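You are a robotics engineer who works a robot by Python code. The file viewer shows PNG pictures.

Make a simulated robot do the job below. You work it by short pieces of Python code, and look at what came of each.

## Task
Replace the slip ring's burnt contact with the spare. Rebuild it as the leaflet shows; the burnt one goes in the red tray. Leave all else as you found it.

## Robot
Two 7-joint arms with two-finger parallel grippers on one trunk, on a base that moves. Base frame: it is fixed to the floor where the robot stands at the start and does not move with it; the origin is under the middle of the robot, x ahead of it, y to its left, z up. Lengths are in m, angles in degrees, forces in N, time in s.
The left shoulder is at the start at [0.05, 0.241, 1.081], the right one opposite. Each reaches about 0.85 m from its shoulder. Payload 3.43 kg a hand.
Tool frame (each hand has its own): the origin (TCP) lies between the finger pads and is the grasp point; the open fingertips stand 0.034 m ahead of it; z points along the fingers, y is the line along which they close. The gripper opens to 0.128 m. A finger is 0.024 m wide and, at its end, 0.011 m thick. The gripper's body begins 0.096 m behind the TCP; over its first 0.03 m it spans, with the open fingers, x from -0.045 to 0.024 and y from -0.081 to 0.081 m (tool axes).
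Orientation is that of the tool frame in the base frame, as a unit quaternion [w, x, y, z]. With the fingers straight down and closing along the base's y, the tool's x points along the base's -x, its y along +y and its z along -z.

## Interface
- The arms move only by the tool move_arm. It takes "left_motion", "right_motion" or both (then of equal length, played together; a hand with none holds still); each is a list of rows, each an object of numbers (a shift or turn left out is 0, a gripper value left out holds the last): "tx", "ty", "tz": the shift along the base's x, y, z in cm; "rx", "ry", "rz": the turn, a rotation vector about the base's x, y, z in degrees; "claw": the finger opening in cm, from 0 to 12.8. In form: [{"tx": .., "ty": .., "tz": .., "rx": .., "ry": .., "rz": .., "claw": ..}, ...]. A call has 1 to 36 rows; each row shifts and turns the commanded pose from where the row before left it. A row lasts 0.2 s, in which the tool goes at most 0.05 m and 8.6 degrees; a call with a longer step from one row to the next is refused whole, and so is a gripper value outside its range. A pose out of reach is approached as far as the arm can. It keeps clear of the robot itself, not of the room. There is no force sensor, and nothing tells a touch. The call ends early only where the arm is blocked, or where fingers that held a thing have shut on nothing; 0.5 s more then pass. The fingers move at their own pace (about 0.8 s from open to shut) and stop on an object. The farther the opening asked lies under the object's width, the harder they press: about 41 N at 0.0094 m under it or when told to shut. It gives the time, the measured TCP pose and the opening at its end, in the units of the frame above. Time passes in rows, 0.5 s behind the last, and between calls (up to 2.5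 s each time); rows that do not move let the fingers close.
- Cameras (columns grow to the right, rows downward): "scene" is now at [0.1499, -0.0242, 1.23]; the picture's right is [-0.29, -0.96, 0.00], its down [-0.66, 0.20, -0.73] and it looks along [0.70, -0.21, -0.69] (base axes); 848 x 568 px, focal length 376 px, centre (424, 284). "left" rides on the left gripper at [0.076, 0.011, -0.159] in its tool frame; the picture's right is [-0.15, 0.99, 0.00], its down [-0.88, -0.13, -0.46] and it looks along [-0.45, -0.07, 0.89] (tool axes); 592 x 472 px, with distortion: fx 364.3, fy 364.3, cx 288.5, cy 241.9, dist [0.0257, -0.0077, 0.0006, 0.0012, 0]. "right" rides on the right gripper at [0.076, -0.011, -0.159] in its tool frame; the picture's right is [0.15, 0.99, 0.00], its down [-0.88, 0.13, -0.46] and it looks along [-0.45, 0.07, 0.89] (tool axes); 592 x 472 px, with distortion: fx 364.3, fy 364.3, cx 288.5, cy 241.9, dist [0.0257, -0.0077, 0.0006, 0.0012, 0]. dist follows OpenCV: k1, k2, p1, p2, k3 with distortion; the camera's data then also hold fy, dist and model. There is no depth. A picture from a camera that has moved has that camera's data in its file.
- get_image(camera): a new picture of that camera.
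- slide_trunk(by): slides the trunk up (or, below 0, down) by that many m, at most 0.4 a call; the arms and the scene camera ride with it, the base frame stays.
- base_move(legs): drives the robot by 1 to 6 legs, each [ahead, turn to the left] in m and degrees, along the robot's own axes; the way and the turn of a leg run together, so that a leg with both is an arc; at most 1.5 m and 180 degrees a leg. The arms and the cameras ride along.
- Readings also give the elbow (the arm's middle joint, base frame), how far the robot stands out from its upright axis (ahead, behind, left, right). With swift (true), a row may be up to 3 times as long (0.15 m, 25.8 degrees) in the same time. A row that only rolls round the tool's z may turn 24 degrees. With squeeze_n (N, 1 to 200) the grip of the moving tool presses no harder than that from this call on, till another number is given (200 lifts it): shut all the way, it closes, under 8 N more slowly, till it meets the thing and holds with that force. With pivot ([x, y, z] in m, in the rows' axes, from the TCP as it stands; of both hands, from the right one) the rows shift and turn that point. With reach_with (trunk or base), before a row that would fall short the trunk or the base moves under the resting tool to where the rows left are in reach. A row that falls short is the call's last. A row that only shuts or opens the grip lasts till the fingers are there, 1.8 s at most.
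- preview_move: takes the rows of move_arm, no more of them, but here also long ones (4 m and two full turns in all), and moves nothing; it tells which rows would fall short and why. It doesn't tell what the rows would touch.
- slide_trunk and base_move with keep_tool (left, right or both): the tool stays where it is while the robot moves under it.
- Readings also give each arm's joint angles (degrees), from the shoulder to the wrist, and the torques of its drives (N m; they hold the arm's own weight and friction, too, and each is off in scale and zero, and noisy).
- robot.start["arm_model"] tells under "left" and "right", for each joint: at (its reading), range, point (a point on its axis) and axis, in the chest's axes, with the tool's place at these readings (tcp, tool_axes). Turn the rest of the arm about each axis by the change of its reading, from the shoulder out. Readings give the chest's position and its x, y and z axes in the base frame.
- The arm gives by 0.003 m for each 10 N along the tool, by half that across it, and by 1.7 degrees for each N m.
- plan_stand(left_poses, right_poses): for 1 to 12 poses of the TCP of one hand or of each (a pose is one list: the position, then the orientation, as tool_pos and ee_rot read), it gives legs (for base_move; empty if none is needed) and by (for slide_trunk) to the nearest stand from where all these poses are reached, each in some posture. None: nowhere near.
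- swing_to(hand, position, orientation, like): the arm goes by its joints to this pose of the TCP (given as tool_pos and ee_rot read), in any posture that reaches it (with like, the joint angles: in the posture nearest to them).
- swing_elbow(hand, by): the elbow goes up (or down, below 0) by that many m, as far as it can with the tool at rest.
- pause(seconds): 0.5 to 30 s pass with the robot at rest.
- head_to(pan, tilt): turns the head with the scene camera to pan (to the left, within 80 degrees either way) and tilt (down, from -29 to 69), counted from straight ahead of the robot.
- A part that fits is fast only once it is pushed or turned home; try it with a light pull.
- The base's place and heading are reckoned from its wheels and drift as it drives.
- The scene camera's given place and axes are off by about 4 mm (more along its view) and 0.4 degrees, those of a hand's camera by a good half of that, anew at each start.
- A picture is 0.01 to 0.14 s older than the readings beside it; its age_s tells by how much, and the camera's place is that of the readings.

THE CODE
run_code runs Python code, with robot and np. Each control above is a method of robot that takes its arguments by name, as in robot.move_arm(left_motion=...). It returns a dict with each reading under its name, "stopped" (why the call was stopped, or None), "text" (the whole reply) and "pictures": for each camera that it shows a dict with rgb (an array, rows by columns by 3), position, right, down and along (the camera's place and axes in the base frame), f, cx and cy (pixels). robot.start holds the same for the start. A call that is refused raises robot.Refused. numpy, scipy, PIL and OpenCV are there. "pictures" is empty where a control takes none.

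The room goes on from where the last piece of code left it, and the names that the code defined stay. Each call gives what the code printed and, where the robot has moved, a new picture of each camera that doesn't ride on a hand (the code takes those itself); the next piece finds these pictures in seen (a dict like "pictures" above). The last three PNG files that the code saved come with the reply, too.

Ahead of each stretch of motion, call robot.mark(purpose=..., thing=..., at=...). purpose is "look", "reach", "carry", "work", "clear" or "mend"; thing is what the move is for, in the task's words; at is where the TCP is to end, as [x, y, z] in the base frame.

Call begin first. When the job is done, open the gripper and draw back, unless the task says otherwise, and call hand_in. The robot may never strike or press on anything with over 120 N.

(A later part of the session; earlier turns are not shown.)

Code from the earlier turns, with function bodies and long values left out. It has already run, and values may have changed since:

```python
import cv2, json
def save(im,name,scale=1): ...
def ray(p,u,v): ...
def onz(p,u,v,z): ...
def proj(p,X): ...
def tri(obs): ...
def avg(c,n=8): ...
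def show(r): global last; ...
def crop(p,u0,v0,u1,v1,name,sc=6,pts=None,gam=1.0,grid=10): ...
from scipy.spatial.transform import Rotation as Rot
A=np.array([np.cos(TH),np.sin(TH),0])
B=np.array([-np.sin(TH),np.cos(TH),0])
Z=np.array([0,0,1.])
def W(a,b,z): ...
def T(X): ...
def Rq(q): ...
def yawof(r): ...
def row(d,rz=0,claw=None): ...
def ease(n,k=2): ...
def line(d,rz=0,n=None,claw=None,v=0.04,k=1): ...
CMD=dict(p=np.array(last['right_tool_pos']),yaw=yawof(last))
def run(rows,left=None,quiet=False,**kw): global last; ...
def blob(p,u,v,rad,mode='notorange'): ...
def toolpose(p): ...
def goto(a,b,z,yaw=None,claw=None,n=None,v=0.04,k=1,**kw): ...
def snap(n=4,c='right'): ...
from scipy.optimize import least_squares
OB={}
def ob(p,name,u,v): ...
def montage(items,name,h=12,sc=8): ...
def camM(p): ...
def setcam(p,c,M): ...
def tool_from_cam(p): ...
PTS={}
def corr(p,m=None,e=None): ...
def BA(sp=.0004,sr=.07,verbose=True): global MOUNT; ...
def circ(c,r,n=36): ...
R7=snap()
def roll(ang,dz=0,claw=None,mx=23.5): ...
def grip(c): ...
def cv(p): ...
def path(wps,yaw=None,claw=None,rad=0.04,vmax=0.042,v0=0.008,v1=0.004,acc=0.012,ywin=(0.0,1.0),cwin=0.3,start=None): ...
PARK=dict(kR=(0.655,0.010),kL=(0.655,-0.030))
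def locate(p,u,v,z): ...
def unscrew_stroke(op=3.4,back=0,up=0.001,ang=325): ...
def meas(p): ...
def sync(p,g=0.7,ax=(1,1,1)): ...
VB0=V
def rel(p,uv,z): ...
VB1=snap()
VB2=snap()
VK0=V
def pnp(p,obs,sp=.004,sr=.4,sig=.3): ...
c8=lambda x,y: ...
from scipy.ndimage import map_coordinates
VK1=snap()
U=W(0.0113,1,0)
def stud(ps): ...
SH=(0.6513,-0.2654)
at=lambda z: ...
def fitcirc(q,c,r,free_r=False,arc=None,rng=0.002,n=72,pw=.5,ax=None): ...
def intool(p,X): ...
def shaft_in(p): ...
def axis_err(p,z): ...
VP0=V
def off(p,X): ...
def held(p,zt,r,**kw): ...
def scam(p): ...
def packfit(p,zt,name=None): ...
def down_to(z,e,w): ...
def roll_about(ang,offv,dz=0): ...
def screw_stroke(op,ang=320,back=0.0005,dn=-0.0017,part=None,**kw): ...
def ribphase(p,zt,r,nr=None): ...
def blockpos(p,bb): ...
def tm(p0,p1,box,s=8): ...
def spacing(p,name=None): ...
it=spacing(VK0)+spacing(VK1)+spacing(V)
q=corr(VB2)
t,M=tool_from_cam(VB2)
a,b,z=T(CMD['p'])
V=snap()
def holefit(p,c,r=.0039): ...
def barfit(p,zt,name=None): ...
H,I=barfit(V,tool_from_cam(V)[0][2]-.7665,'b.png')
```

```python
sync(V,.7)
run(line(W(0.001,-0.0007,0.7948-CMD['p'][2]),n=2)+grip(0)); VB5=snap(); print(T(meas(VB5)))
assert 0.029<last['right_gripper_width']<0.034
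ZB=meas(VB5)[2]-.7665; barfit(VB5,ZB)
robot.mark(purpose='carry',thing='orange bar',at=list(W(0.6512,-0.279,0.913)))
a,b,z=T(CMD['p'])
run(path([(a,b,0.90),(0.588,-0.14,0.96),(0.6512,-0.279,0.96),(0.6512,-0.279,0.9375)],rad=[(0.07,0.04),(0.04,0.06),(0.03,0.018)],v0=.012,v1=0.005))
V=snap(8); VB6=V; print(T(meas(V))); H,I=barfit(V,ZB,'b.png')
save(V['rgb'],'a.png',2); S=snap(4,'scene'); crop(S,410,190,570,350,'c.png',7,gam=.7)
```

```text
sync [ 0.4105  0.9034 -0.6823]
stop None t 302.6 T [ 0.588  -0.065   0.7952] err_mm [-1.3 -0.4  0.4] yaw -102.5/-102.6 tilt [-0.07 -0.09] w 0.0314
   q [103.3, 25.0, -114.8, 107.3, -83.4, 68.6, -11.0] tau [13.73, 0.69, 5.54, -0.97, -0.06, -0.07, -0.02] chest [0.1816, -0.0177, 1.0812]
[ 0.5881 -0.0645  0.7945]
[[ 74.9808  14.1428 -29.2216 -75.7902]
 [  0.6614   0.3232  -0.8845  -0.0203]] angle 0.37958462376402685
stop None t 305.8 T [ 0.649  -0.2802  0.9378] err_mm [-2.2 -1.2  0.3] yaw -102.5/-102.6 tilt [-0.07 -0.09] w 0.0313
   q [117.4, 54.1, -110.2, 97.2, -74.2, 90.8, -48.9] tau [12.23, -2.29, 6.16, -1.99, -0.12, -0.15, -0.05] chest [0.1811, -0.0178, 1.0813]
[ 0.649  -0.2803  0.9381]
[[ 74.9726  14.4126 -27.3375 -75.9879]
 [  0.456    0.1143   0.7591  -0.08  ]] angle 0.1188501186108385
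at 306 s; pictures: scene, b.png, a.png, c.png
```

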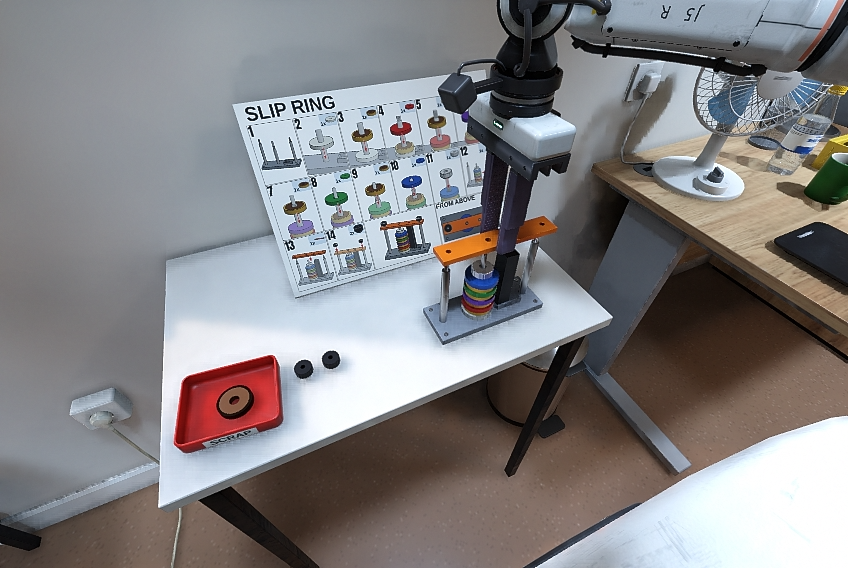

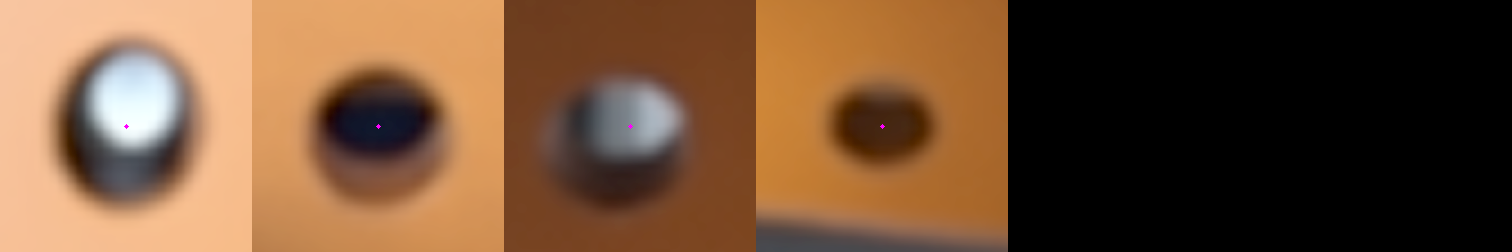

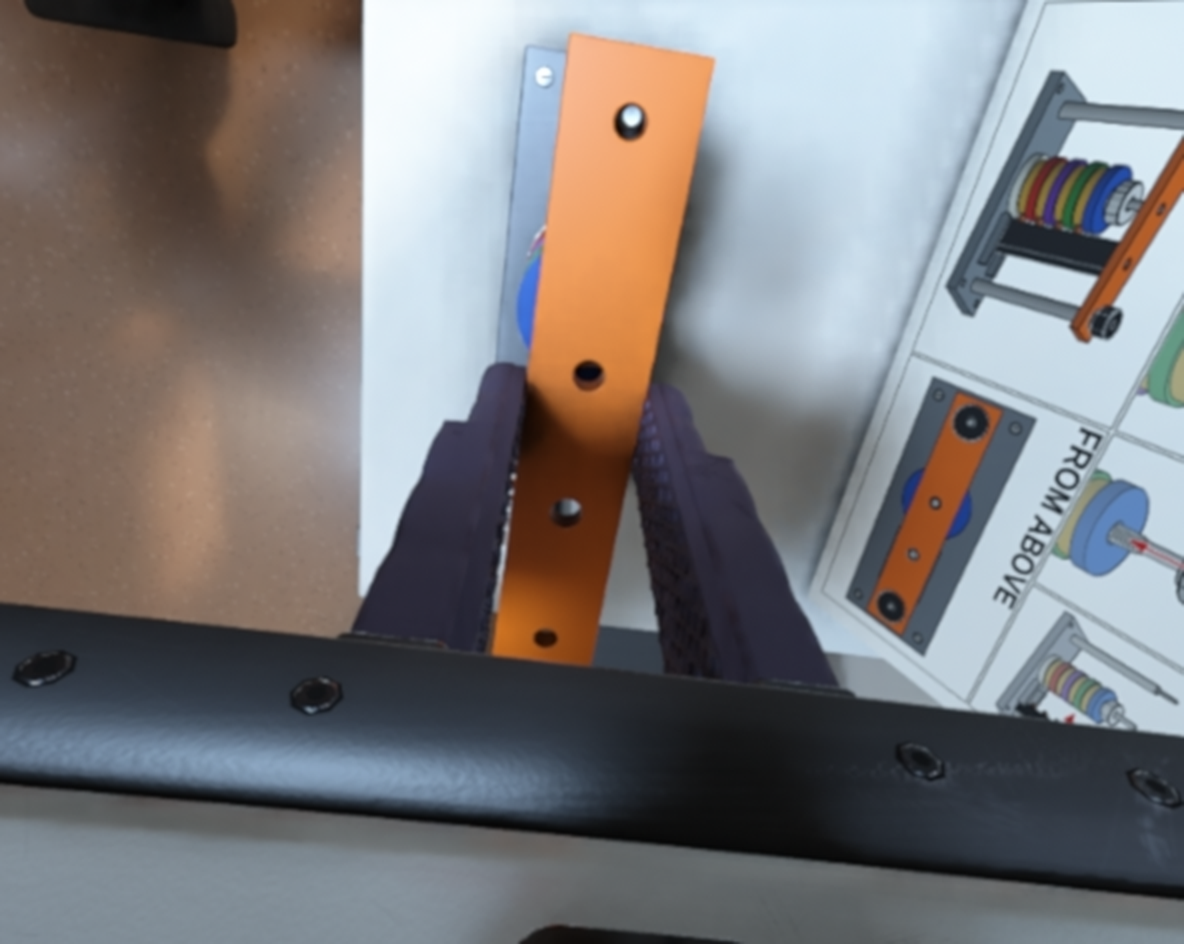

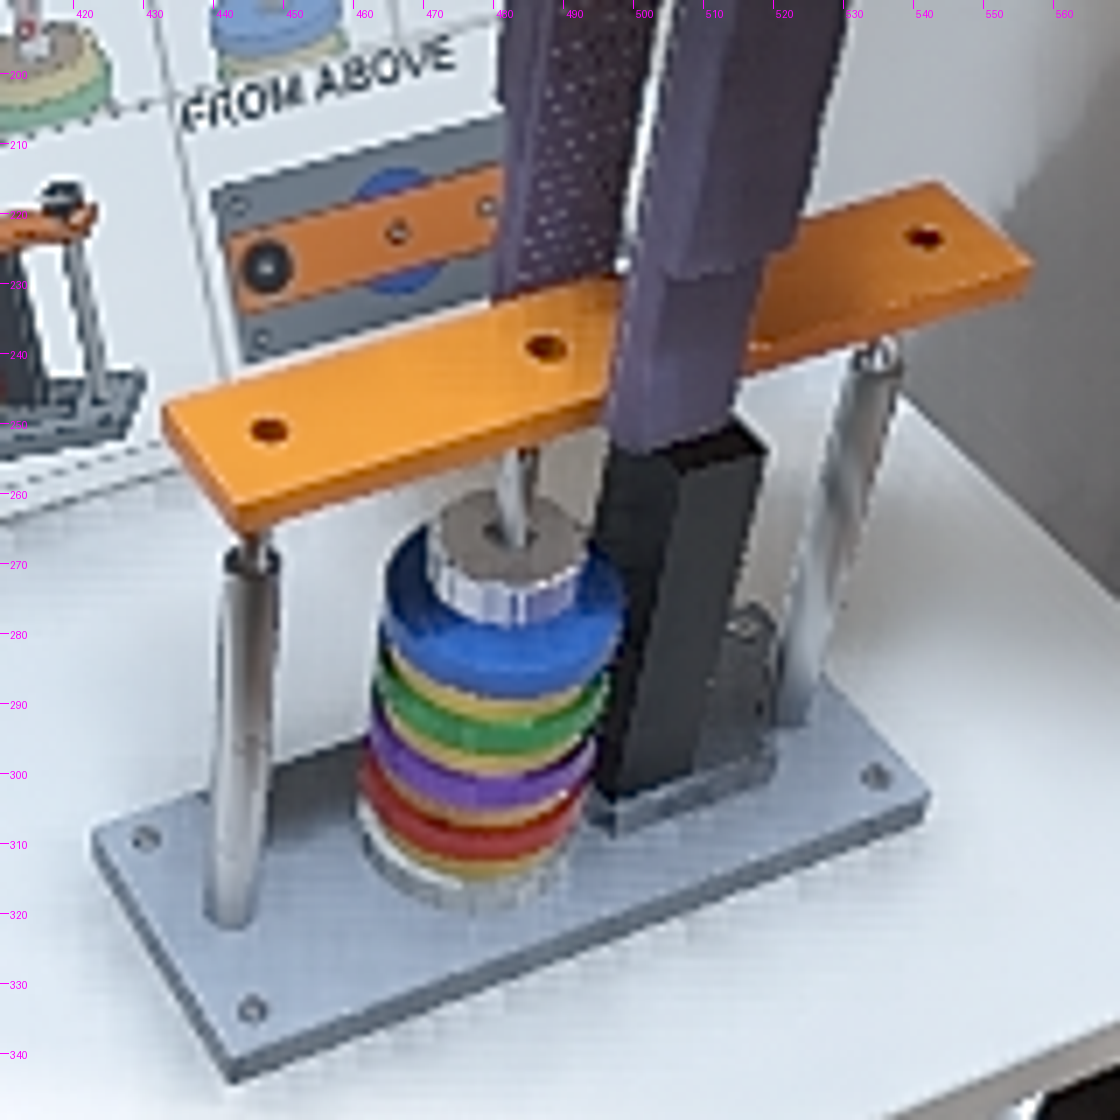

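```python
gray=lambda p:cv2.cvtColor(p['rgb'],cv2.COLOR_RGB2GRAY)
sift=cv2.SIFT_create(contrastThreshold=.02); up=lambda g:cv2.resize(g,None,fx=2,fy=2,interpolation=cv2.INTER_CUBIC)
msk=np.zeros((472,592),np.uint8); msk[:345,425:]=255
k0,d0=sift.detectAndCompute(gray(VB0),msk);k1,d1=sift.detectAndCompute(gray(R7),msk)
LP=[]
for m,n in cv2.BFMatcher().knnMatch(d0,d1,k=2):
    if m.distance<.7*n.distance:
        X,e=tri([(cv(VB0),*k0[m.queryIdx].pt),(corr(R7),*k1[m.trainIdx].pt)])
        if np.abs(e).max()<2.5: LP.append(T(X))
LP=np.array(LP); cf=np.linalg.lstsq(np.c_[np.ones(len(LP)),LP[:,2]-.76],LP[:,0],rcond=None)[0]; print(len(LP),cf)
def onleaf(q,u,v):
    o,d=ray(q,u,v); o,d=T(o),T(d); s=(cf[0]+cf[1]*(o[2]-.76)-o[0])/(d[0]-cf[1]*d[2]); return W(*(o+s*d))
Q0=cv(VB0); f0=cv2.goodFeaturesToTrack(gray(VB0),80,.05,8,mask=msk); F3=np.array([onleaf(Q0,*x[0]) for x in f0])
f0=np.vstack([f0,np.float32([[[268,41]],[[260,26]]])]); F3=np.vstack([F3,onz(Q0,268,41,.771),onz(Q0,260,26,.770)])
def register(p,stud=True):
    q=corr(p); g=proj(q,F3).astype(np.float32)[:,None]
    f1,st,er=cv2.calcOpticalFlowPyrLK(gray(VB0),gray(p),f0,g.copy(),winSize=(15,15),maxLevel=1,flags=cv2.OPTFLOW_USE_INITIAL_FLOW); ok=(st[:,0]>0)&(np.linalg.norm(f1-g,axis=-1)[:,0]<6)
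    X=F3[ok];uv=f1[ok,0];w=np.where(np.arange(len(F3))>=len(F3)-2,1/.15,1/.5)[ok]
    if stud:
        s=blob(p,*proj(q,PTS['kL']),6.8,'blue'); X=np.vstack([X,onz(Q0,*OB[id(VB0)][1]['kL'],.8985)]);uv=np.vstack([uv,s]);w=np.r_[w,1/.3]
    mk=lambda e:setcam(q,q['position']+e[:3],Rot.from_rotvec(e[3:]).as_matrix()@camM(q))
    s=least_squares(lambda e:np.r_[e[:3]/.0007,e[3:]/np.radians(.15),((proj(mk(e),X)-uv)*w[:,None]).ravel()],np.zeros(6),x_scale=.001,loss='soft_l1')
    res=proj(mk(s.x),X)-uv; print('reg',ok.sum(),s.x[:3]*1000,np.degrees(s.x[3:]),'rms',np.median(np.abs(res)).round(2),res[-3:].ravel())
    return mk(s.x)
STL=onz(Q0,*OB[id(VB0)][1]['kL'],.8985); STR=onz(Q0,*OB[id(VB0)][1]['kR'],.8995)
def barerr(p,zt,stud=True):
    H,I=barfit(p,zt); qr=register(p,stud); q=corr(p)
    Hw=[qr['position']+camM(qr)@camM(q).T@(h-q['position']) for h in H]
    eL,eR=T(STL-Hw[0])*1000,T(STR-Hw[3])*1000; print('eL',eL,'eR',eR,'eShaft',T(PTS['shaft']-Hw[1])*1000); return eL,eR
barerr(VB2,.0247); eL,eR=barerr(V,ZB); barerr(V,ZB,False)
```

```text
46 [ 0.8461 -0.2833]
[[ 75.0337  14.3592 -27.2614 -76.0906]
 [ -0.0499  -0.1152   0.8353   0.6298]] angle -0.3327561897179224
reg 73 [ 1.1269 -0.6026 -0.2519] [-0.1194  0.1684 -0.229 ] rms 0.06 [ 0.0251  0.0183  0.022  -0.0751 -0.3298  0.3377]
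eL [ 0.4066  0.0277 -9.1045] eR [ 0.3856  0.7301 -7.9732] eShaft [  0.7038  -0.75   -21.6549]
[[ 74.9726  14.4126 -27.3375 -75.9879]
 [  0.456    0.1143   0.7591  -0.08  ]] angle 0.1188501186108385
reg 72 [ 0.8333  1.4603 -0.7944] [-0.2391 -0.1789 -0.2033] rms 0.17 [-0.7315  0.123  -0.923  -0.4262  0.254   0.4967]
eL [  1.1578   0.9653 -10.9928] eR [  1.921    1.4912 -10.8259] eShaft [  1.5575   0.0713 -23.9345]
[[ 74.9726  14.4126 -27.3375 -75.9879]
 [  0.456    0.1143   0.7591  -0.08  ]] angle 0.1188501186108385
reg 72 [ 0.4237  1.9824 -0.6424] [-0.3124 -0.2151 -0.214 ] rms 0.2 [ 0.3598 -0.1433 -0.4522  0.2646 -0.6398 -0.2755]
eL [  1.5021   0.7521 -11.1589] eR [  2.2944   1.2766 -11.1593] eShaft [  1.9135  -0.1425 -24.1676]
at 306 s; pictures: none, as the robot has not moved
```

```python
print(LP[np.argsort(LP[:,2])][::3])
g=(LP[:,0]>.78)&(LP[:,0]<.92)&(LP[:,2]>.74)&(LP[:,2]<.95)
cf=least_squares(lambda c:(LP[g,0]-c[0]-c[1]*(LP[g,2]-.76))/.002,[.81,.35],loss='cauchy').x; print(cf, T(onz(Q0,415,270,.76)),T(onz(Q0,500,35,.76)))
F3[:-2]=np.array([onleaf(Q0,*x[0]) for x in f0[:-2]])
barerr(VB2,.0247); eL,eR=barerr(V,ZB); barerr(V,ZB,False)
```

```text
[[ 0.9467 -0.2321  0.4657]
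 [ 0.8091 -0.2481  0.7857]
 [ 0.8023 -0.2492  0.7936]
 [ 0.8052 -0.2549  0.7985]
 [ 0.8042 -0.2895  0.8033]
 [ 0.8136 -0.3006  0.8138]
 [ 0.8173 -0.2906  0.8245]
 [ 0.8149 -0.353   0.8329]
 [ 0.8316 -0.322   0.8528]
 [ 0.8313 -0.3346  0.8533]
 [ 0.8323 -0.3303  0.8544]
 [ 0.8332 -0.3282  0.8557]
 [ 0.8322 -0.3528  0.8566]
 [ 0.8345 -0.3219  0.8579]
 [ 0.8345 -0.3474  0.858 ]
 [ 0.8355 -0.3454  0.8644]]
[0.7855 0.4952] [ 0.8008 -0.3855  0.76  ] [ 0.8036 -0.1679  0.76  ]
[[ 75.0337  14.3592 -27.2614 -76.0906]
 [ -0.0499  -0.1152   0.8353   0.6298]] angle -0.3327561897179224
reg 73 [ 0.6228 -0.9428 -0.3554] [-0.0555  0.0724 -0.208 ] rms 0.04 [-0.0181  0.0336 -0.0217 -0.0659  0.0506  0.0171]
eL [ 0.5697  0.1967 -9.0165] eR [ 0.4931  0.8993 -7.666 ] eShaft [  0.8445  -0.5809 -21.4784]
[[ 74.9726  14.4126 -27.3375 -75.9879]
 [  0.456    0.1143   0.7591  -0.08  ]] angle 0.1188501186108385
reg 72 [1.596  0.5569 0.5285] [-0.0742  0.0444 -0.1563] rms 0.06 [ 0.005   0.1669 -0.1222 -0.3149  0.0703 -0.284 ]
eL [  1.0475   1.3033 -12.2559] eR [  1.6844   1.8324 -11.7951] eShaft [  1.3966   0.4107 -25.0803]
[[ 74.9726  14.4126 -27.3375 -75.9879]
 [  0.456    0.1143   0.7591  -0.08  ]] angle 0.1188501186108385
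reg 72 [1.3365 0.1725 0.5025] [-0.0187  0.0025 -0.1149] rms 0.07 [ 0.1328  0.1333  0.0306  0.0482 -0.0891 -0.4426]
eL [  1.124    1.5188 -12.2345] eR [  1.6521   2.05   -11.6069] eShaft [  1.4295   0.6271 -24.9919]
at 306 s; pictures: none, as the robot has not moved
```

```python
sync(V,.7)
run(line(W(0.00135,0.0012,-0.003),0.25,n=2)); V=snap(8); eL,eR=barerr(V,ZB); print(T(meas(V)))
```

```text
sync [-2.2156 -1.3463  0.6181]
stop None t 306.6 T [ 0.6526 -0.2797  0.9338] err_mm [ 1.6 -1.  -1.1] yaw -102.5/-102.3 tilt [-0.16 -0.02] w 0.0313
   q [116.9, 53.7, -110.2, 97.0, -74.3, 90.3, -48.8] tau [13.13, -1.81, 6.18, -1.51, -0.2, -0.07, 0.03] chest [0.1811, -0.0178, 1.0813]
[[ 74.9958  14.0055 -27.1191 -75.9545]
 [  0.5645   0.0965   0.4729  -0.0247]] angle 0.17099351015867795
reg 73 [1.3874 0.9507 0.583 ] [-0.0828  0.0999 -0.178 ] rms 0.05 [-0.0086 -0.0332 -0.0302 -0.0943  0.1117 -0.0875]
eL [-1.0467 -0.9733 -8.2953] eR [-0.5312 -0.4521 -7.7215] eShaft [ -0.6372  -1.4355 -21.0742]
[ 0.6521 -0.2791  0.9341]
at 307 s; pictures: scene
```

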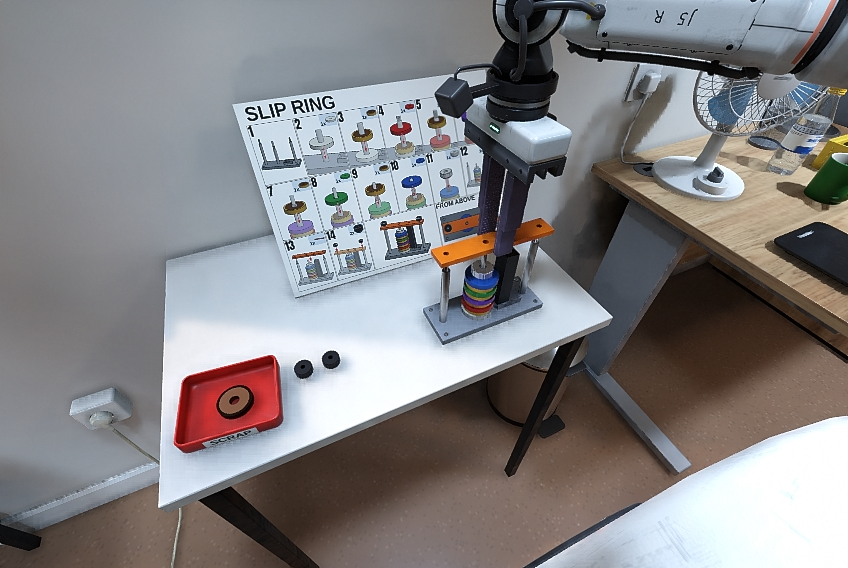

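```python
run([row(W(-0.0006,-0.0007,-0.0003),0.2)]); V=snap(8); eL,eR=barerr(V,ZB); print(T(meas(V)))
if max(abs(eL[0]),abs(eR[0]),abs(eL[1]))<0.55:
    V,ez=down_to(0.9265,np.zeros(3),[2,3,3]); eL,eR=barerr(V,ZB)
crop(V,240,10,380,335,'a.png',4,gam=.6)
```

```text
stop None t 307.0 T [ 0.6519 -0.2805  0.9333] err_mm [ 1.5 -1.1 -1.3] yaw -101.9/-102.1 tilt [-0.23 -0.11] w 0.0313
   q [116.9, 54.0, -110.2, 97.2, -74.4, 90.3, -49.4] tau [12.38, -2.09, 6.33, -1.52, -0.1, -0.1, -0.06] chest [0.1811, -0.0179, 1.0813]
[[ 74.9597  14.2225 -27.1546 -75.9841]
 [  0.4632   0.0953   0.5433  -0.0654]] angle 0.13950460830388453
reg 73 [1.4004 0.163  0.0226] [-0.0766  0.0684 -0.4038] rms 0.06 [ 0.0627  0.0243 -0.125  -0.1879  0.0508 -0.0807]
eL [-0.0638  0.0715 -8.7478] eR [-0.2684  0.5938 -8.1849] eShaft [ -0.0221  -0.6393 -21.5307]
[ 0.6514 -0.2796  0.9343]
stop None t 307.9 T [ 0.6511 -0.2784  0.9252] err_mm [ 0.7  1.  -1.3] yaw -101.9/-102.1 tilt [-0.31 -0.2 ] w 0.0313
   q [116.1, 54.1, -110.4, 97.5, -75.1, 89.4, -49.2] tau [12.63, -1.8, 6.22, -1.53, -0.09, -0.15, 0.0] chest [0.1811, -0.0179, 1.0813]
   meas [ 0.6508 -0.2783  0.9261] ez -0.4
[[ 74.9517  13.7874 -29.9489 -75.9972]
 [  0.4916   0.6731   0.5933  -0.058 ]] angle 0.18507880894937348
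reg 72 [ 1.3771 -0.7575  1.0475] [-0.031   0.0765 -0.2478] rms 0.07 [-0.0351 -0.0838 -0.0486 -0.0232  0.114   0.0536]
eL [ 0.2002  0.3408 -1.278 ] eR [-0.3951  0.871  -0.7855] eShaft [ -0.4722   0.06   -14.09  ]
at 308 s; pictures: scene, a.png
```

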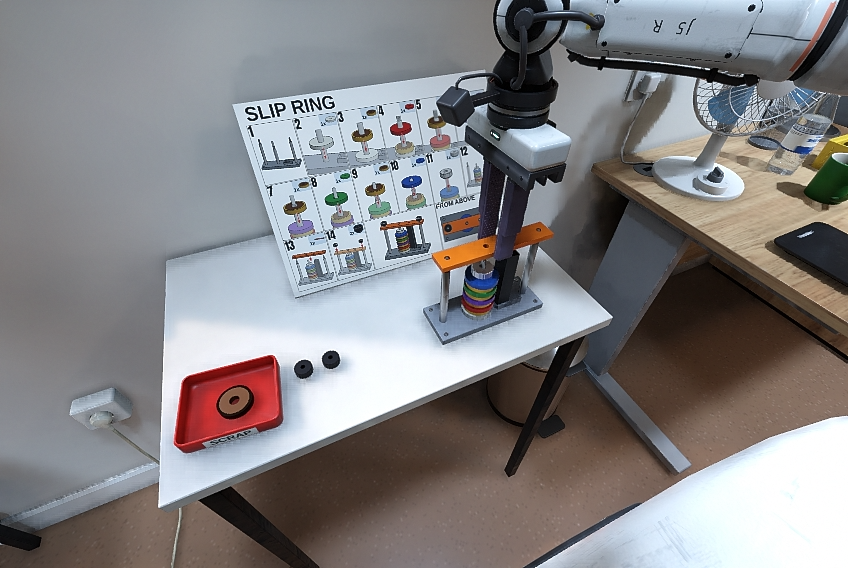

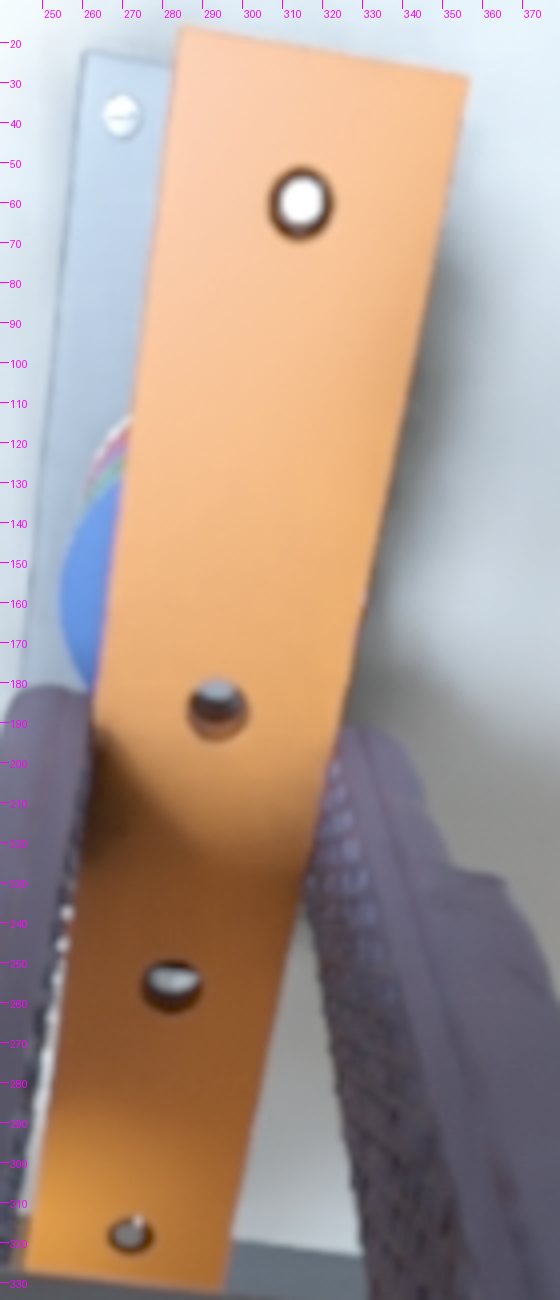

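```python
V,ez=down_to(0.9125,W(0,0.0002,0),[3,4,3,2,2]); VB7=V; eL,eR=barerr(V,ZB)
crop(V,240,10,380,335,'a.png',4,gam=.6); crop(VB1,240,10,380,335,'b.png',4,gam=.6); S=snap(4,'scene'); crop(S,410,200,560,350,'c.png',7,gam=.7)
```

```text
stop None t 309.2 T [ 0.6506 -0.2791  0.9122] err_mm [ 0.2  0.1 -0.3] yaw -101.9/-102.1 tilt [-0.14 -0.18] w 0.0313
   q [114.7, 54.4, -110.8, 98.2, -76.1, 87.9, -48.9] tau [11.24, -1.81, 6.0, -1.43, -0.08, -0.34, -0.06] chest [0.1809, -0.0177, 1.0814]
   meas [ 0.6506 -0.279   0.9128] ez 0.3
[[ 75.1698  14.0247 -30.2499 -75.7602]
 [  0.3986  -0.411   -0.5088   0.0219]] angle 0.16513185525589288
reg 64 [0.6242 0.3709 0.8374] [-0.128   0.0359 -0.1981] rms 0.12 [-0.1028 -0.3291  0.0598  0.2212  0.158  -0.1214]
eL [ 0.9745  0.0017 12.312 ] eR [ 0.0642  0.514  12.7929] eShaft [ 1.2356 -0.2999 -0.5047]
at 309 s; pictures: scene, a.png, b.png, c.png
```

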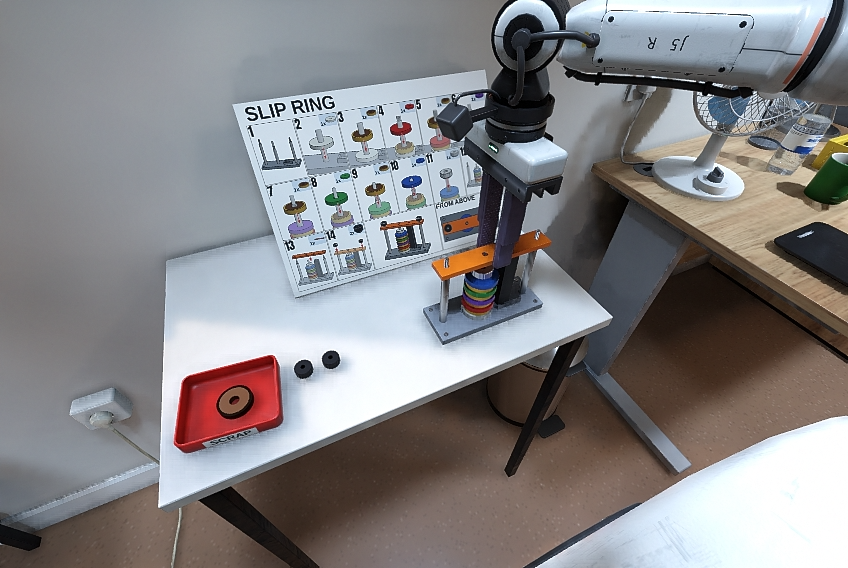

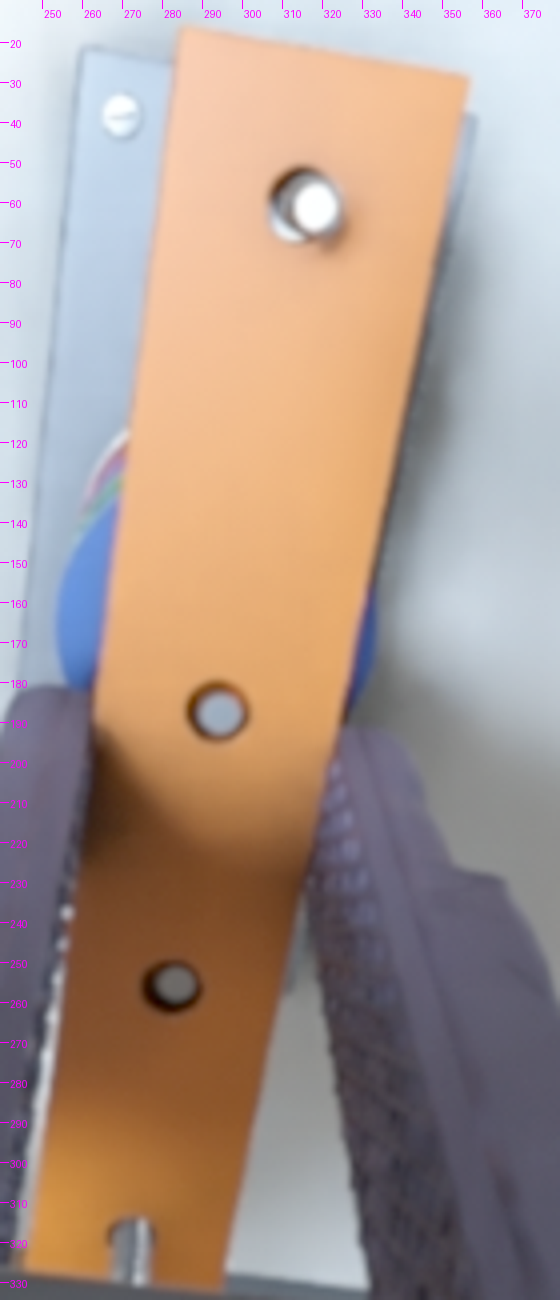

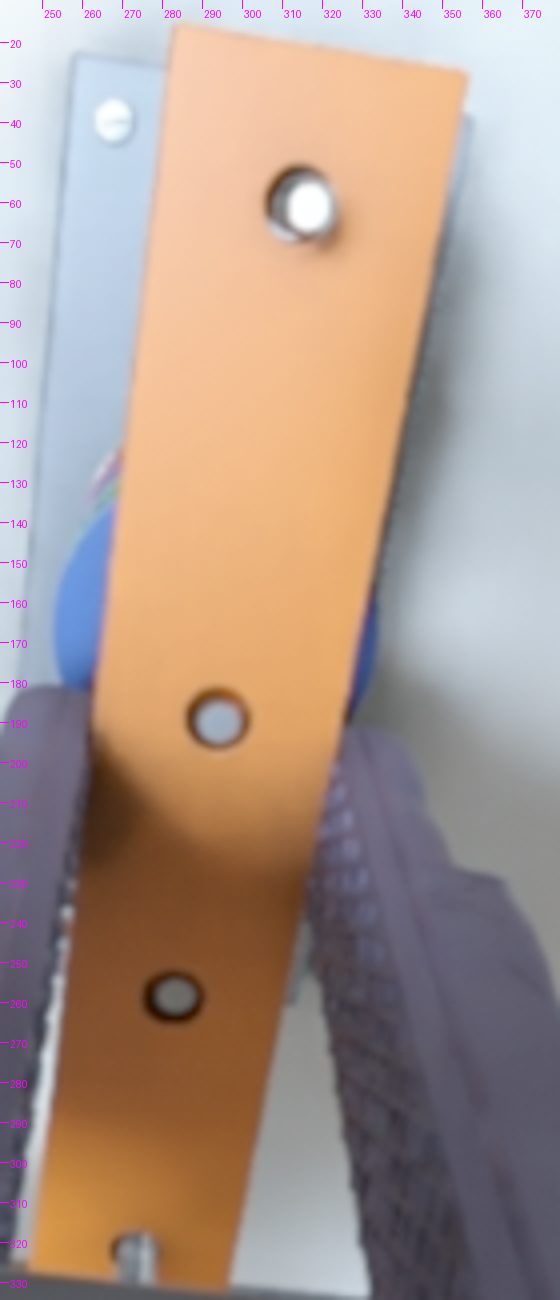

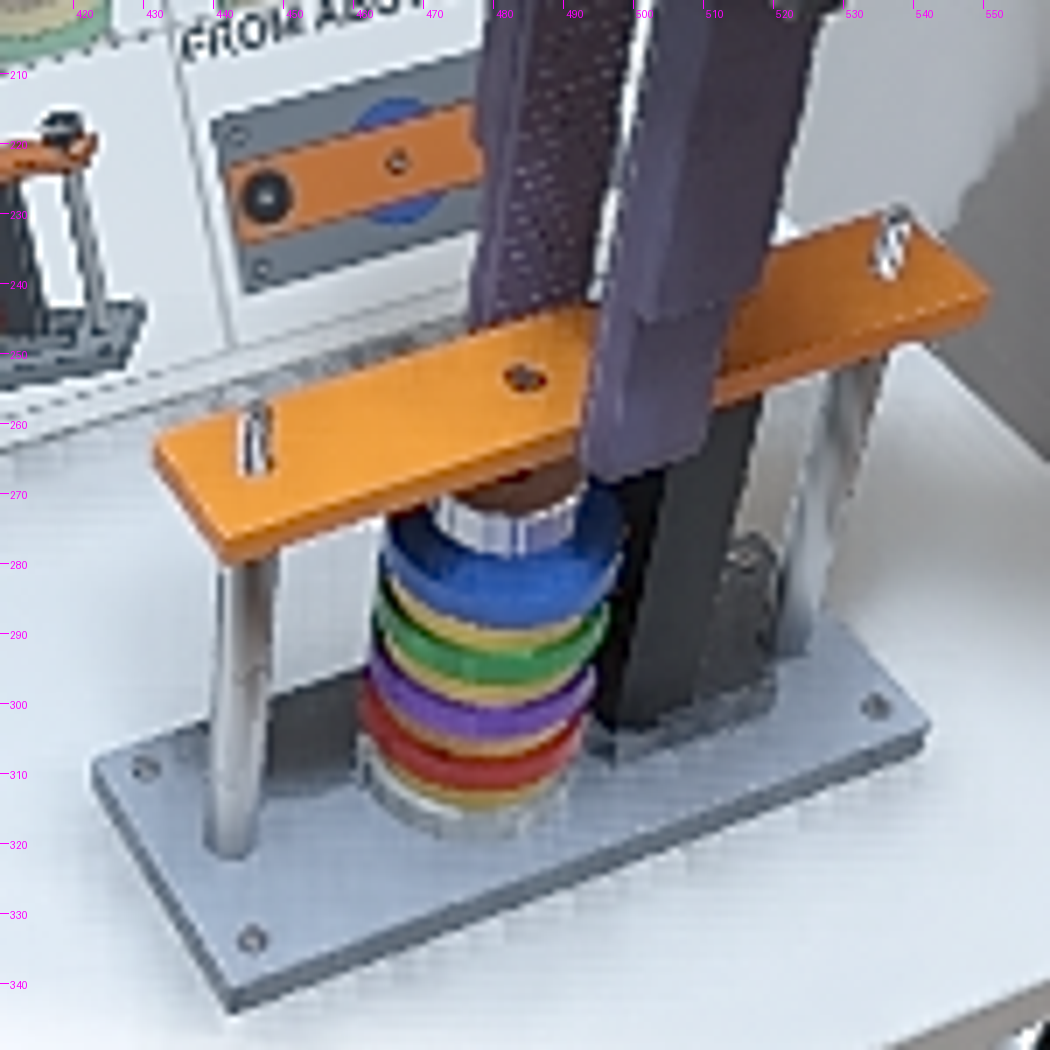

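```python
robot.mark(purpose='clear',thing='orange bar',at=list(CMD['p']))
run(grip(4.4),quiet=True); V=snap(8); VB8=V; Q8=register(V)
def edge(q,P0,P1,nrm,rng=.0025):
    im=(q['rgb'].astype(float)/255)**2.2; f=im[...,0]-im[...,2]
    s=np.linspace(-rng,rng,81); L=P0+np.linspace(0,1,25)[:,None]*(P1-P0)
    uv=proj(q,(L[None]+s[:,None,None]*nrm).reshape(-1,3)); pr=map_coordinates(f,[uv[:,1],uv[:,0]],order=1).reshape(81,25).mean(1)
    g=np.abs(np.gradient(pr)); g=np.clip(g-.3*g.max(),0,None); return (P0+P1)/2+nrm*(g@s/g.sum())
def barends(q,z=.8855):
    return [T(edge(q,W(.642,-.189,z),W(.662,-.189,z),B)),T(edge(q,W(.636,-.1905,z),W(.636,-.194,z),A)),T(edge(q,W(.668,-.1905,z),W(.668,-.194,z),A))]
E8=barends(Q8); print(E8)
st=onz(Q8,*blob(V,*proj(Q8,STL),7.5,'blue'),.8985); shp=onz(Q8,*blob(V,*proj(Q8,PTS['shaft']),7,'blue'),.8855); pnp_=onz(Q8,*blob(V,*proj(Q8,PTS['pin']),6.5,'blue'),.8846); print(T(st),T(shp),T(pnp_),T(STL),T(STR))
KP={}
for k in ['kL','kR']:
    X,rr=fitcirc(corr(VP0),W(*PARK[k],.774),.0032,True); KP[k]=T(X)[:2]; print(k,T(X),rr)
sync(V,.6)
robot.mark(purpose='reach',thing='left knob',at=list(W(*KP['kL'],0.798)))
a,b,z=T(CMD['p'])
run(path([(a,b,0.955),(*KP['kL'],0.955),(*KP['kL'],0.814)],yaw=-102.6,claw=4.0,rad=[(0.02,0.04),(0.10,0.11)],v0=.012,v1=0.008))
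V=snap(); print(T(meas(V)))
X,rr=fitcirc(corr(V),W(*KP['kL'],.774),.0032,True); print(T(X),rr,intool(V,X))
X2,r2=fitcirc(corr(V),W(*KP['kL'],.774),.012,True,arc=[(170,370)]); print(T(X2),r2,intool(V,X2))
crop(V,240,100,350,250,'b.png',7,proj(corr(V),np.vstack([circ(X,rr,16),circ(X2,r2)])),gam=.5)
```

```text
stop None t 310.0 T [ 0.65   -0.2791  0.9114] err_mm [-0.4  0.1 -1.1] yaw -101.9/-102.1 tilt [-0.31 -0.2 ] w 0.0448
reg 64 [ 0.4303 -1.0723  1.5911] [-0.1363 -0.0508 -0.2004] rms 0.13 [-0.1463 -0.3052  0.1048  0.2003  0.1226  0.022 ]
[array([ 0.652 , -0.1886,  0.8855]), array([ 0.6353, -0.1923,  0.8855]), array([ 0.6681, -0.1923,  0.8855])]
[ 0.6523 -0.2037  0.8985] [ 0.6516 -0.2657  0.8855] [ 0.6516 -0.3085  0.8846] [ 0.6523 -0.2037  0.8985] [ 0.6508 -0.3541  0.8995]
kL [ 0.6533 -0.0275  0.774 ] 0.002985609208696192
kR [0.654 0.012 0.774] 0.003086204939084075
sync [-0.2037  0.9521 -1.0487]
stop None t 313.0 T [ 0.6539 -0.0286  0.8127] err_mm [ 0.7 -1.  -1.3] yaw -102.6/-102.6 tilt [0.07 0.09] w 0.0404
   q [101.8, 16.0, -111.5, 88.3, -77.6, 72.5, -21.0] tau [15.7, 1.37, 6.07, -1.59, -0.05, -0.05, -0.05] chest [0.1811, -0.0178, 1.0818]
[ 0.654  -0.0279  0.813 ]
[ 0.6551 -0.0276  0.774 ] 0.0031768709191886332 [-0.366   1.0868 39.3566]
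[ 0.6552 -0.027   0.774 ] 0.012026709767364906 [ 0.2061  1.1414 39.3559]
at 313 s; pictures: scene, b.png
```

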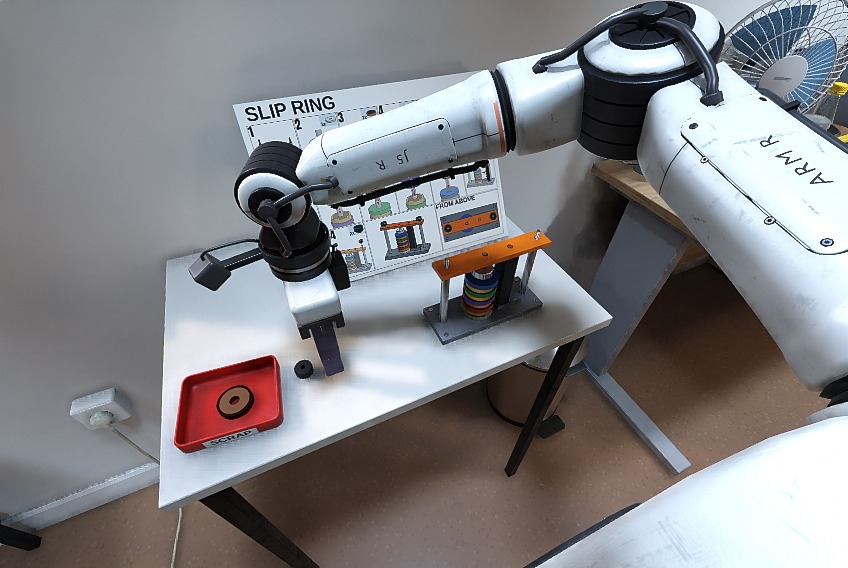

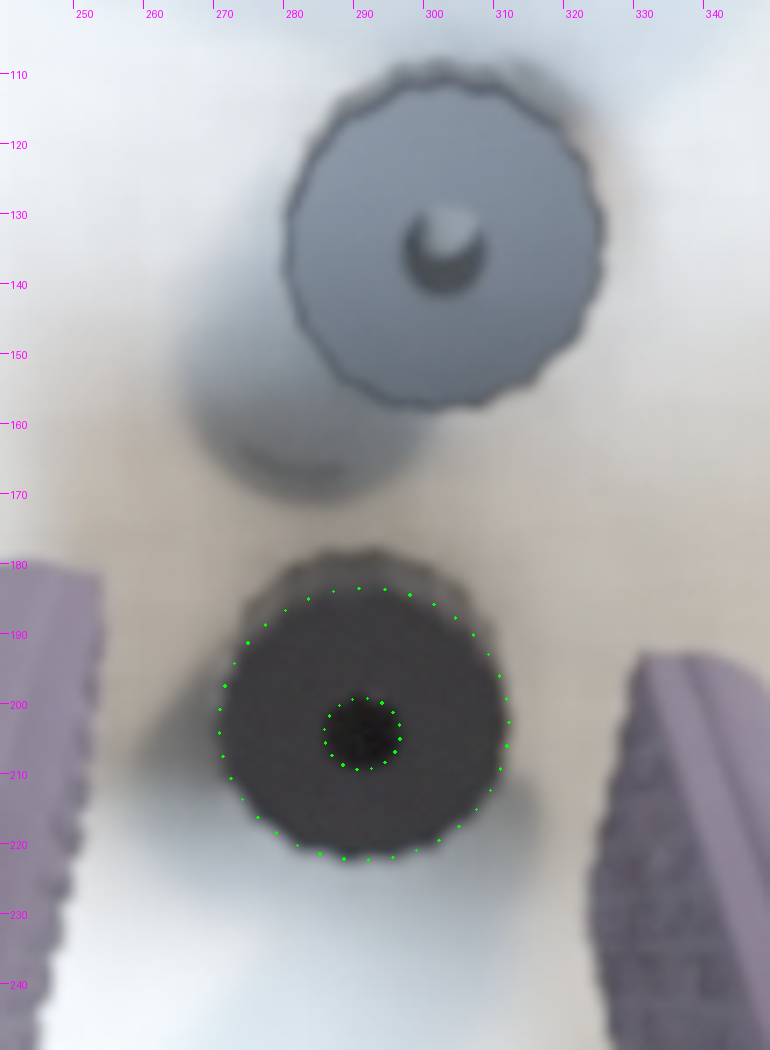

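```python
sync(V,.7)
run(line(W(0.0009,-0.0002,0.798-CMD['p'][2]),n=3)+grip(0),squeeze_n=30); VL1=snap(); print(T(meas(VL1)))
ZK=meas(VL1)[2]-.774; held(VL1,ZK,.0032)
assert 0.022<last['right_gripper_width']<0.026
robot.mark(purpose='carry',thing='left knob',at=list(W(0.6520,-0.204,0.927)))
a,b,z=T(CMD['p'])
run(path([(a,b,0.965),(0.6520,-0.204,0.965),(0.6520,-0.204,0.941)],rad=[(0.11,0.08),(0.03,0.02)],v0=.012,v1=0.004))
V=snap(8); VL2=V; print(T(meas(V)))
Xh=held(V,ZK,.0032); KOFF=intool(V,Xh)
def studerrL(p):
    q=corr(p); E=barends(q); t,M=tool_from_cam(p); kb=t+M@np.array([KOFF[0]/1e3,KOFF[1]/1e3,ZK+.014])
    s1=onz(q,*blob(p,*proj(q,shp),5,'blue'),.8855); d1=T(s1-shp)
    da=[E[1][0]-E8[1][0],E[2][0]-E8[2][0]]; db=E[0][1]-E8[0][1]
    dz=(d1[1]-db)/(.64-.285); db0=db-.285*dz*.6
    print('da',np.array(da)*1000,'db',db*1000,'shaft',d1*1000,'dz',dz*1000)
    e=st+W(np.mean(da),db0,0)-kb; print('err',T(e)*1000); e[2]=0; return e
e=studerrL(V)
crop(V,220,110,360,335,'b.png',5,proj(corr(V),np.vstack([circ(Xh,.0032,16),[W(*x) for x in barends(corr(V))]])),gam=.6)
S=snap(4,'scene'); crop(S,410,200,560,350,'c.png',7,gam=.7)
```

```text
sync [ 0.7539 -0.3377 -0.971 ]
stop None t 314.8 T [ 0.6544 -0.0276  0.7978] err_mm [-0.2  0.3 -0.2] yaw -102.6/-102.6 tilt [-0.09  0.07] w 0.0241
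   q [100.2, 15.7, -112.3, 87.6, -78.7, 71.3, -21.1] tau [15.43, 0.87, 5.81, -1.31, -0.07, -0.11, -0.02] chest [0.1811, -0.0178, 1.0818]
[ 0.6548 -0.0279  0.7983]
held [-0.4345  0.4777 24.2775] 3.15
stop None t 317.7 T [ 0.6535 -0.2048  0.9418] err_mm [ 1.5 -0.8  0.8] yaw -102.6/-102.6 tilt [-0.09  0.07] w 0.0244
   q [116.2, 44.2, -108.0, 97.4, -71.6, 88.6, -39.2] tau [13.52, -0.9, 6.02, -1.61, -0.13, -0.17, 0.02] chest [0.1811, -0.0178, 1.0814]
[ 0.6533 -0.2044  0.9418]
held [-0.2981  0.1734 24.2775] 3.2
da [ 0.1493 -0.5001] db 0.7048141300477762 shaft [0.3031 0.5472 0.    ] dz -0.44392628500673076
err [-1.1957  1.3403 -5.0379]
at 318 s; pictures: scene, b.png, c.png
```

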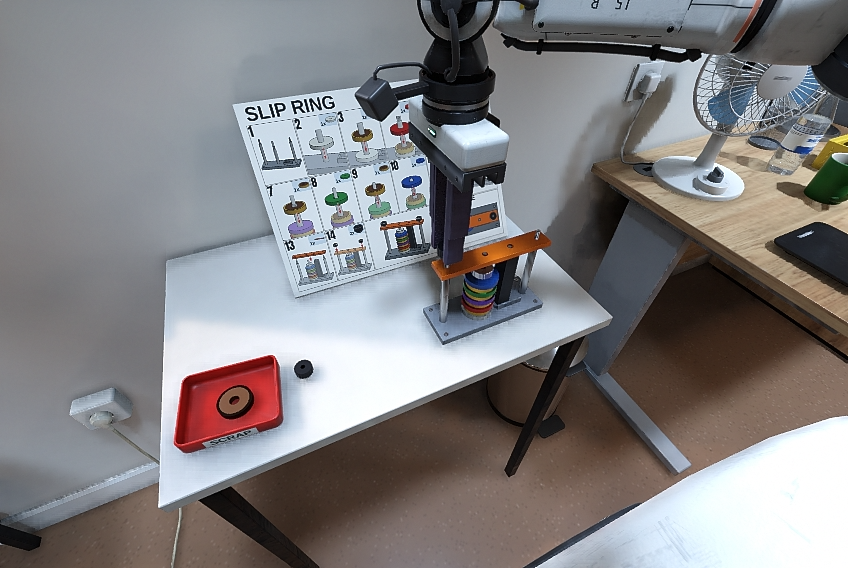

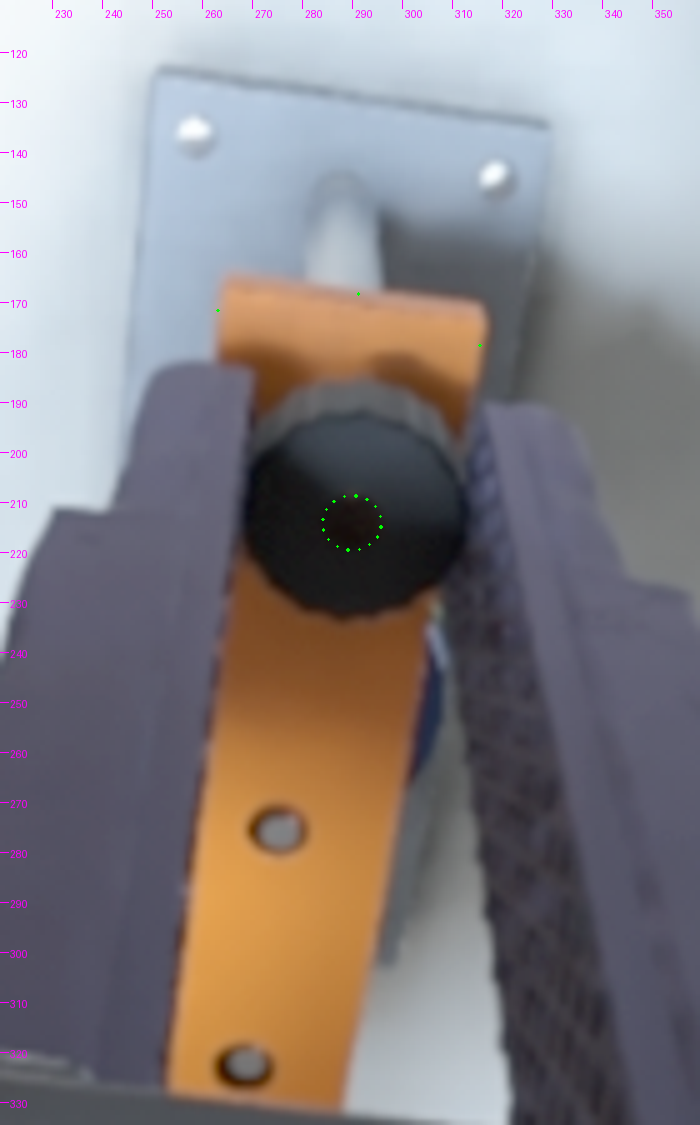

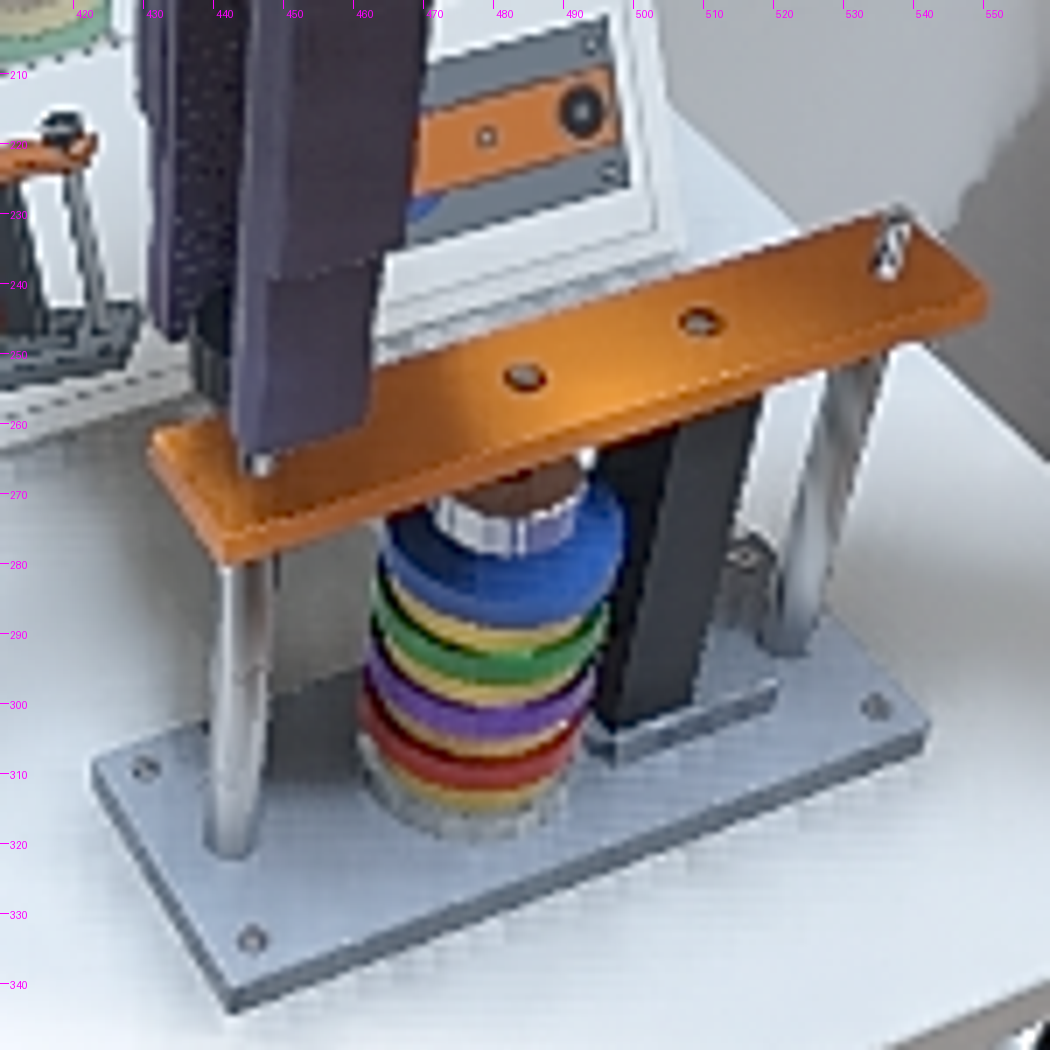

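```python
SCR={'FL':W(.6523-.0271,-.2037+.0077,.7705),'BL':W(.6523+.028,-.2037+.0075,.7705)}
def studerrL(p):
    q=corr(p); obs=[(shp,blob(p,*proj(q,shp),5,'blue')),(pnp_,blob(p,*proj(q,pnp_),4.2,'blue'))]
    if obs[1][1][1]>326: obs=obs[:1]
    for X in SCR.values(): obs.append((X,proj(q,fitcirc(q,X,.0035)[0])))
    E=barends(q)
    for i in (1,2): obs.append((W(E8[i][0],E[i][1],E[i][2]),proj(q,W(*E[i]))))
    mk=lambda e:setcam(q,q['position']+e[:3],Rot.from_rotvec(e[3:]).as_matrix()@camM(q))
    X=np.array([o[0] for o in obs]);uv=np.array([o[1] for o in obs]);w=np.ones((len(obs),2))/.35; w[-2:,1]=0
    s=least_squares(lambda e:np.r_[e[:3]/.0007,e[3:]/np.radians(.13),((proj(mk(e),X)-uv)*w).ravel()],np.zeros(6),x_scale=.001); qr=mk(s.x)
    t,M=tool_from_cam(p); kb=t+M@np.array([KOFF[0]/1e3,KOFF[1]/1e3,ZK+.014]); kb=qr['position']+camM(qr)@camM(q).T@(kb-q['position'])
    e=st-kb; print('err',T(e)*1000,'res',np.round(s.fun[6:]*.35,1)); e[2]=0; return e
e=studerrL(V); sync(V,.7)
run(line(e*.8+Z*-.003,n=2)); V=snap(8); e=studerrL(V); print(T(meas(V)))
```

```text
err [-0.9994  0.2858 -6.7216] res [-0.3 -0.4 -0.4  0.7  0.1 -0.1  0.4 -0.2 -0.2 -0.   0.5 -0. ]
sync [ 1.3177 -0.4125  0.8079]
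stop None t 318.7 T [ 0.6514 -0.2053  0.9382] err_mm [-0.7 -1.3 -0.4] yaw -102.6/-102.6 tilt [0. 0.] w 0.0244
   q [116.0, 44.4, -108.1, 97.9, -71.9, 88.3, -38.9] tau [13.62, -0.88, 5.98, -1.67, 0.04, -0.12, 0.03] chest [0.1811, -0.0178, 1.0814]
err [ 0.0984 -0.338  -3.5202] res [ 0.1 -0.6 -0.4  0.5  0.2  0.   0.3 -0.1 -0.2  0.   0.2  0. ]
[ 0.6513 -0.2047  0.9391]
at 319 s; pictures: scene
```

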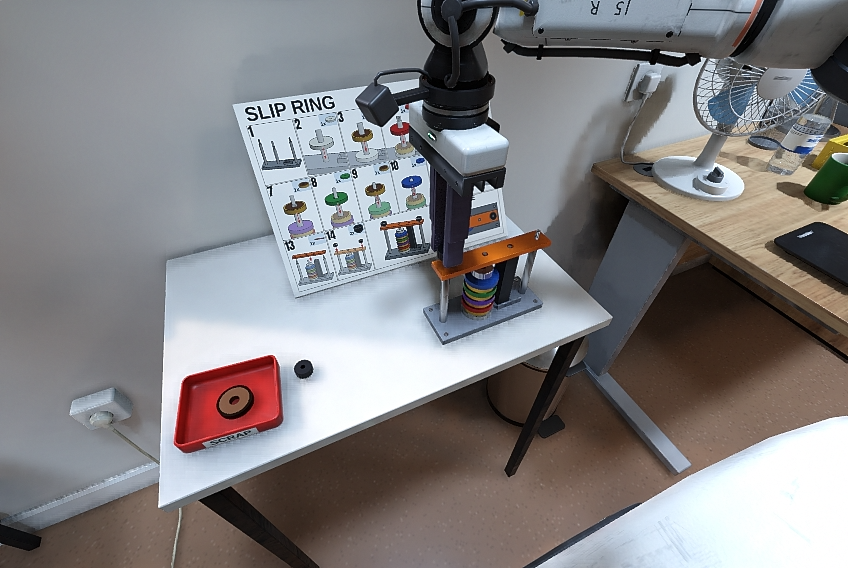

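```python
V,ez=down_to(0.932,np.zeros(3),[2,2.5,2]); e=studerrL(V)
if ez<0.0016 and last['right_joint torques'][0]>12.2:
    V,ez=down_to(0.9255,e*.5,[2.5,2.5,1.5]); e=studerrL(V)
stud([VL2,V])
```

```text
stop None t 319.5 T [ 0.6514 -0.2051  0.9381] err_mm [-0.8 -1.   6.1] yaw -102.7/-102.6 tilt [ 0.09 -0.07] w 0.0244
   q [115.8, 44.4, -108.0, 98.0, -72.1, 88.1, -38.8] tau [7.86, -1.9, 3.05, -0.91, -0.13, -0.75, 0.05] chest [0.1793, -0.018, 1.0815]
   meas [ 0.6508 -0.2045  0.9386] ez 6.6
err [ 0.3904 -0.2795 -2.4784] res [-0.2 -0.1  0.1  0.1  0.3 -0.  -0.4  0.   0.3  0. ]
[ 0.6533 -0.2044  0.9418] [ 1.3177 -0.4125  0.8079]
[ 0.6508 -0.2045  0.9386] [-1.311  -0.4752  6.6463]
at 320 s; pictures: scene, a.png
```

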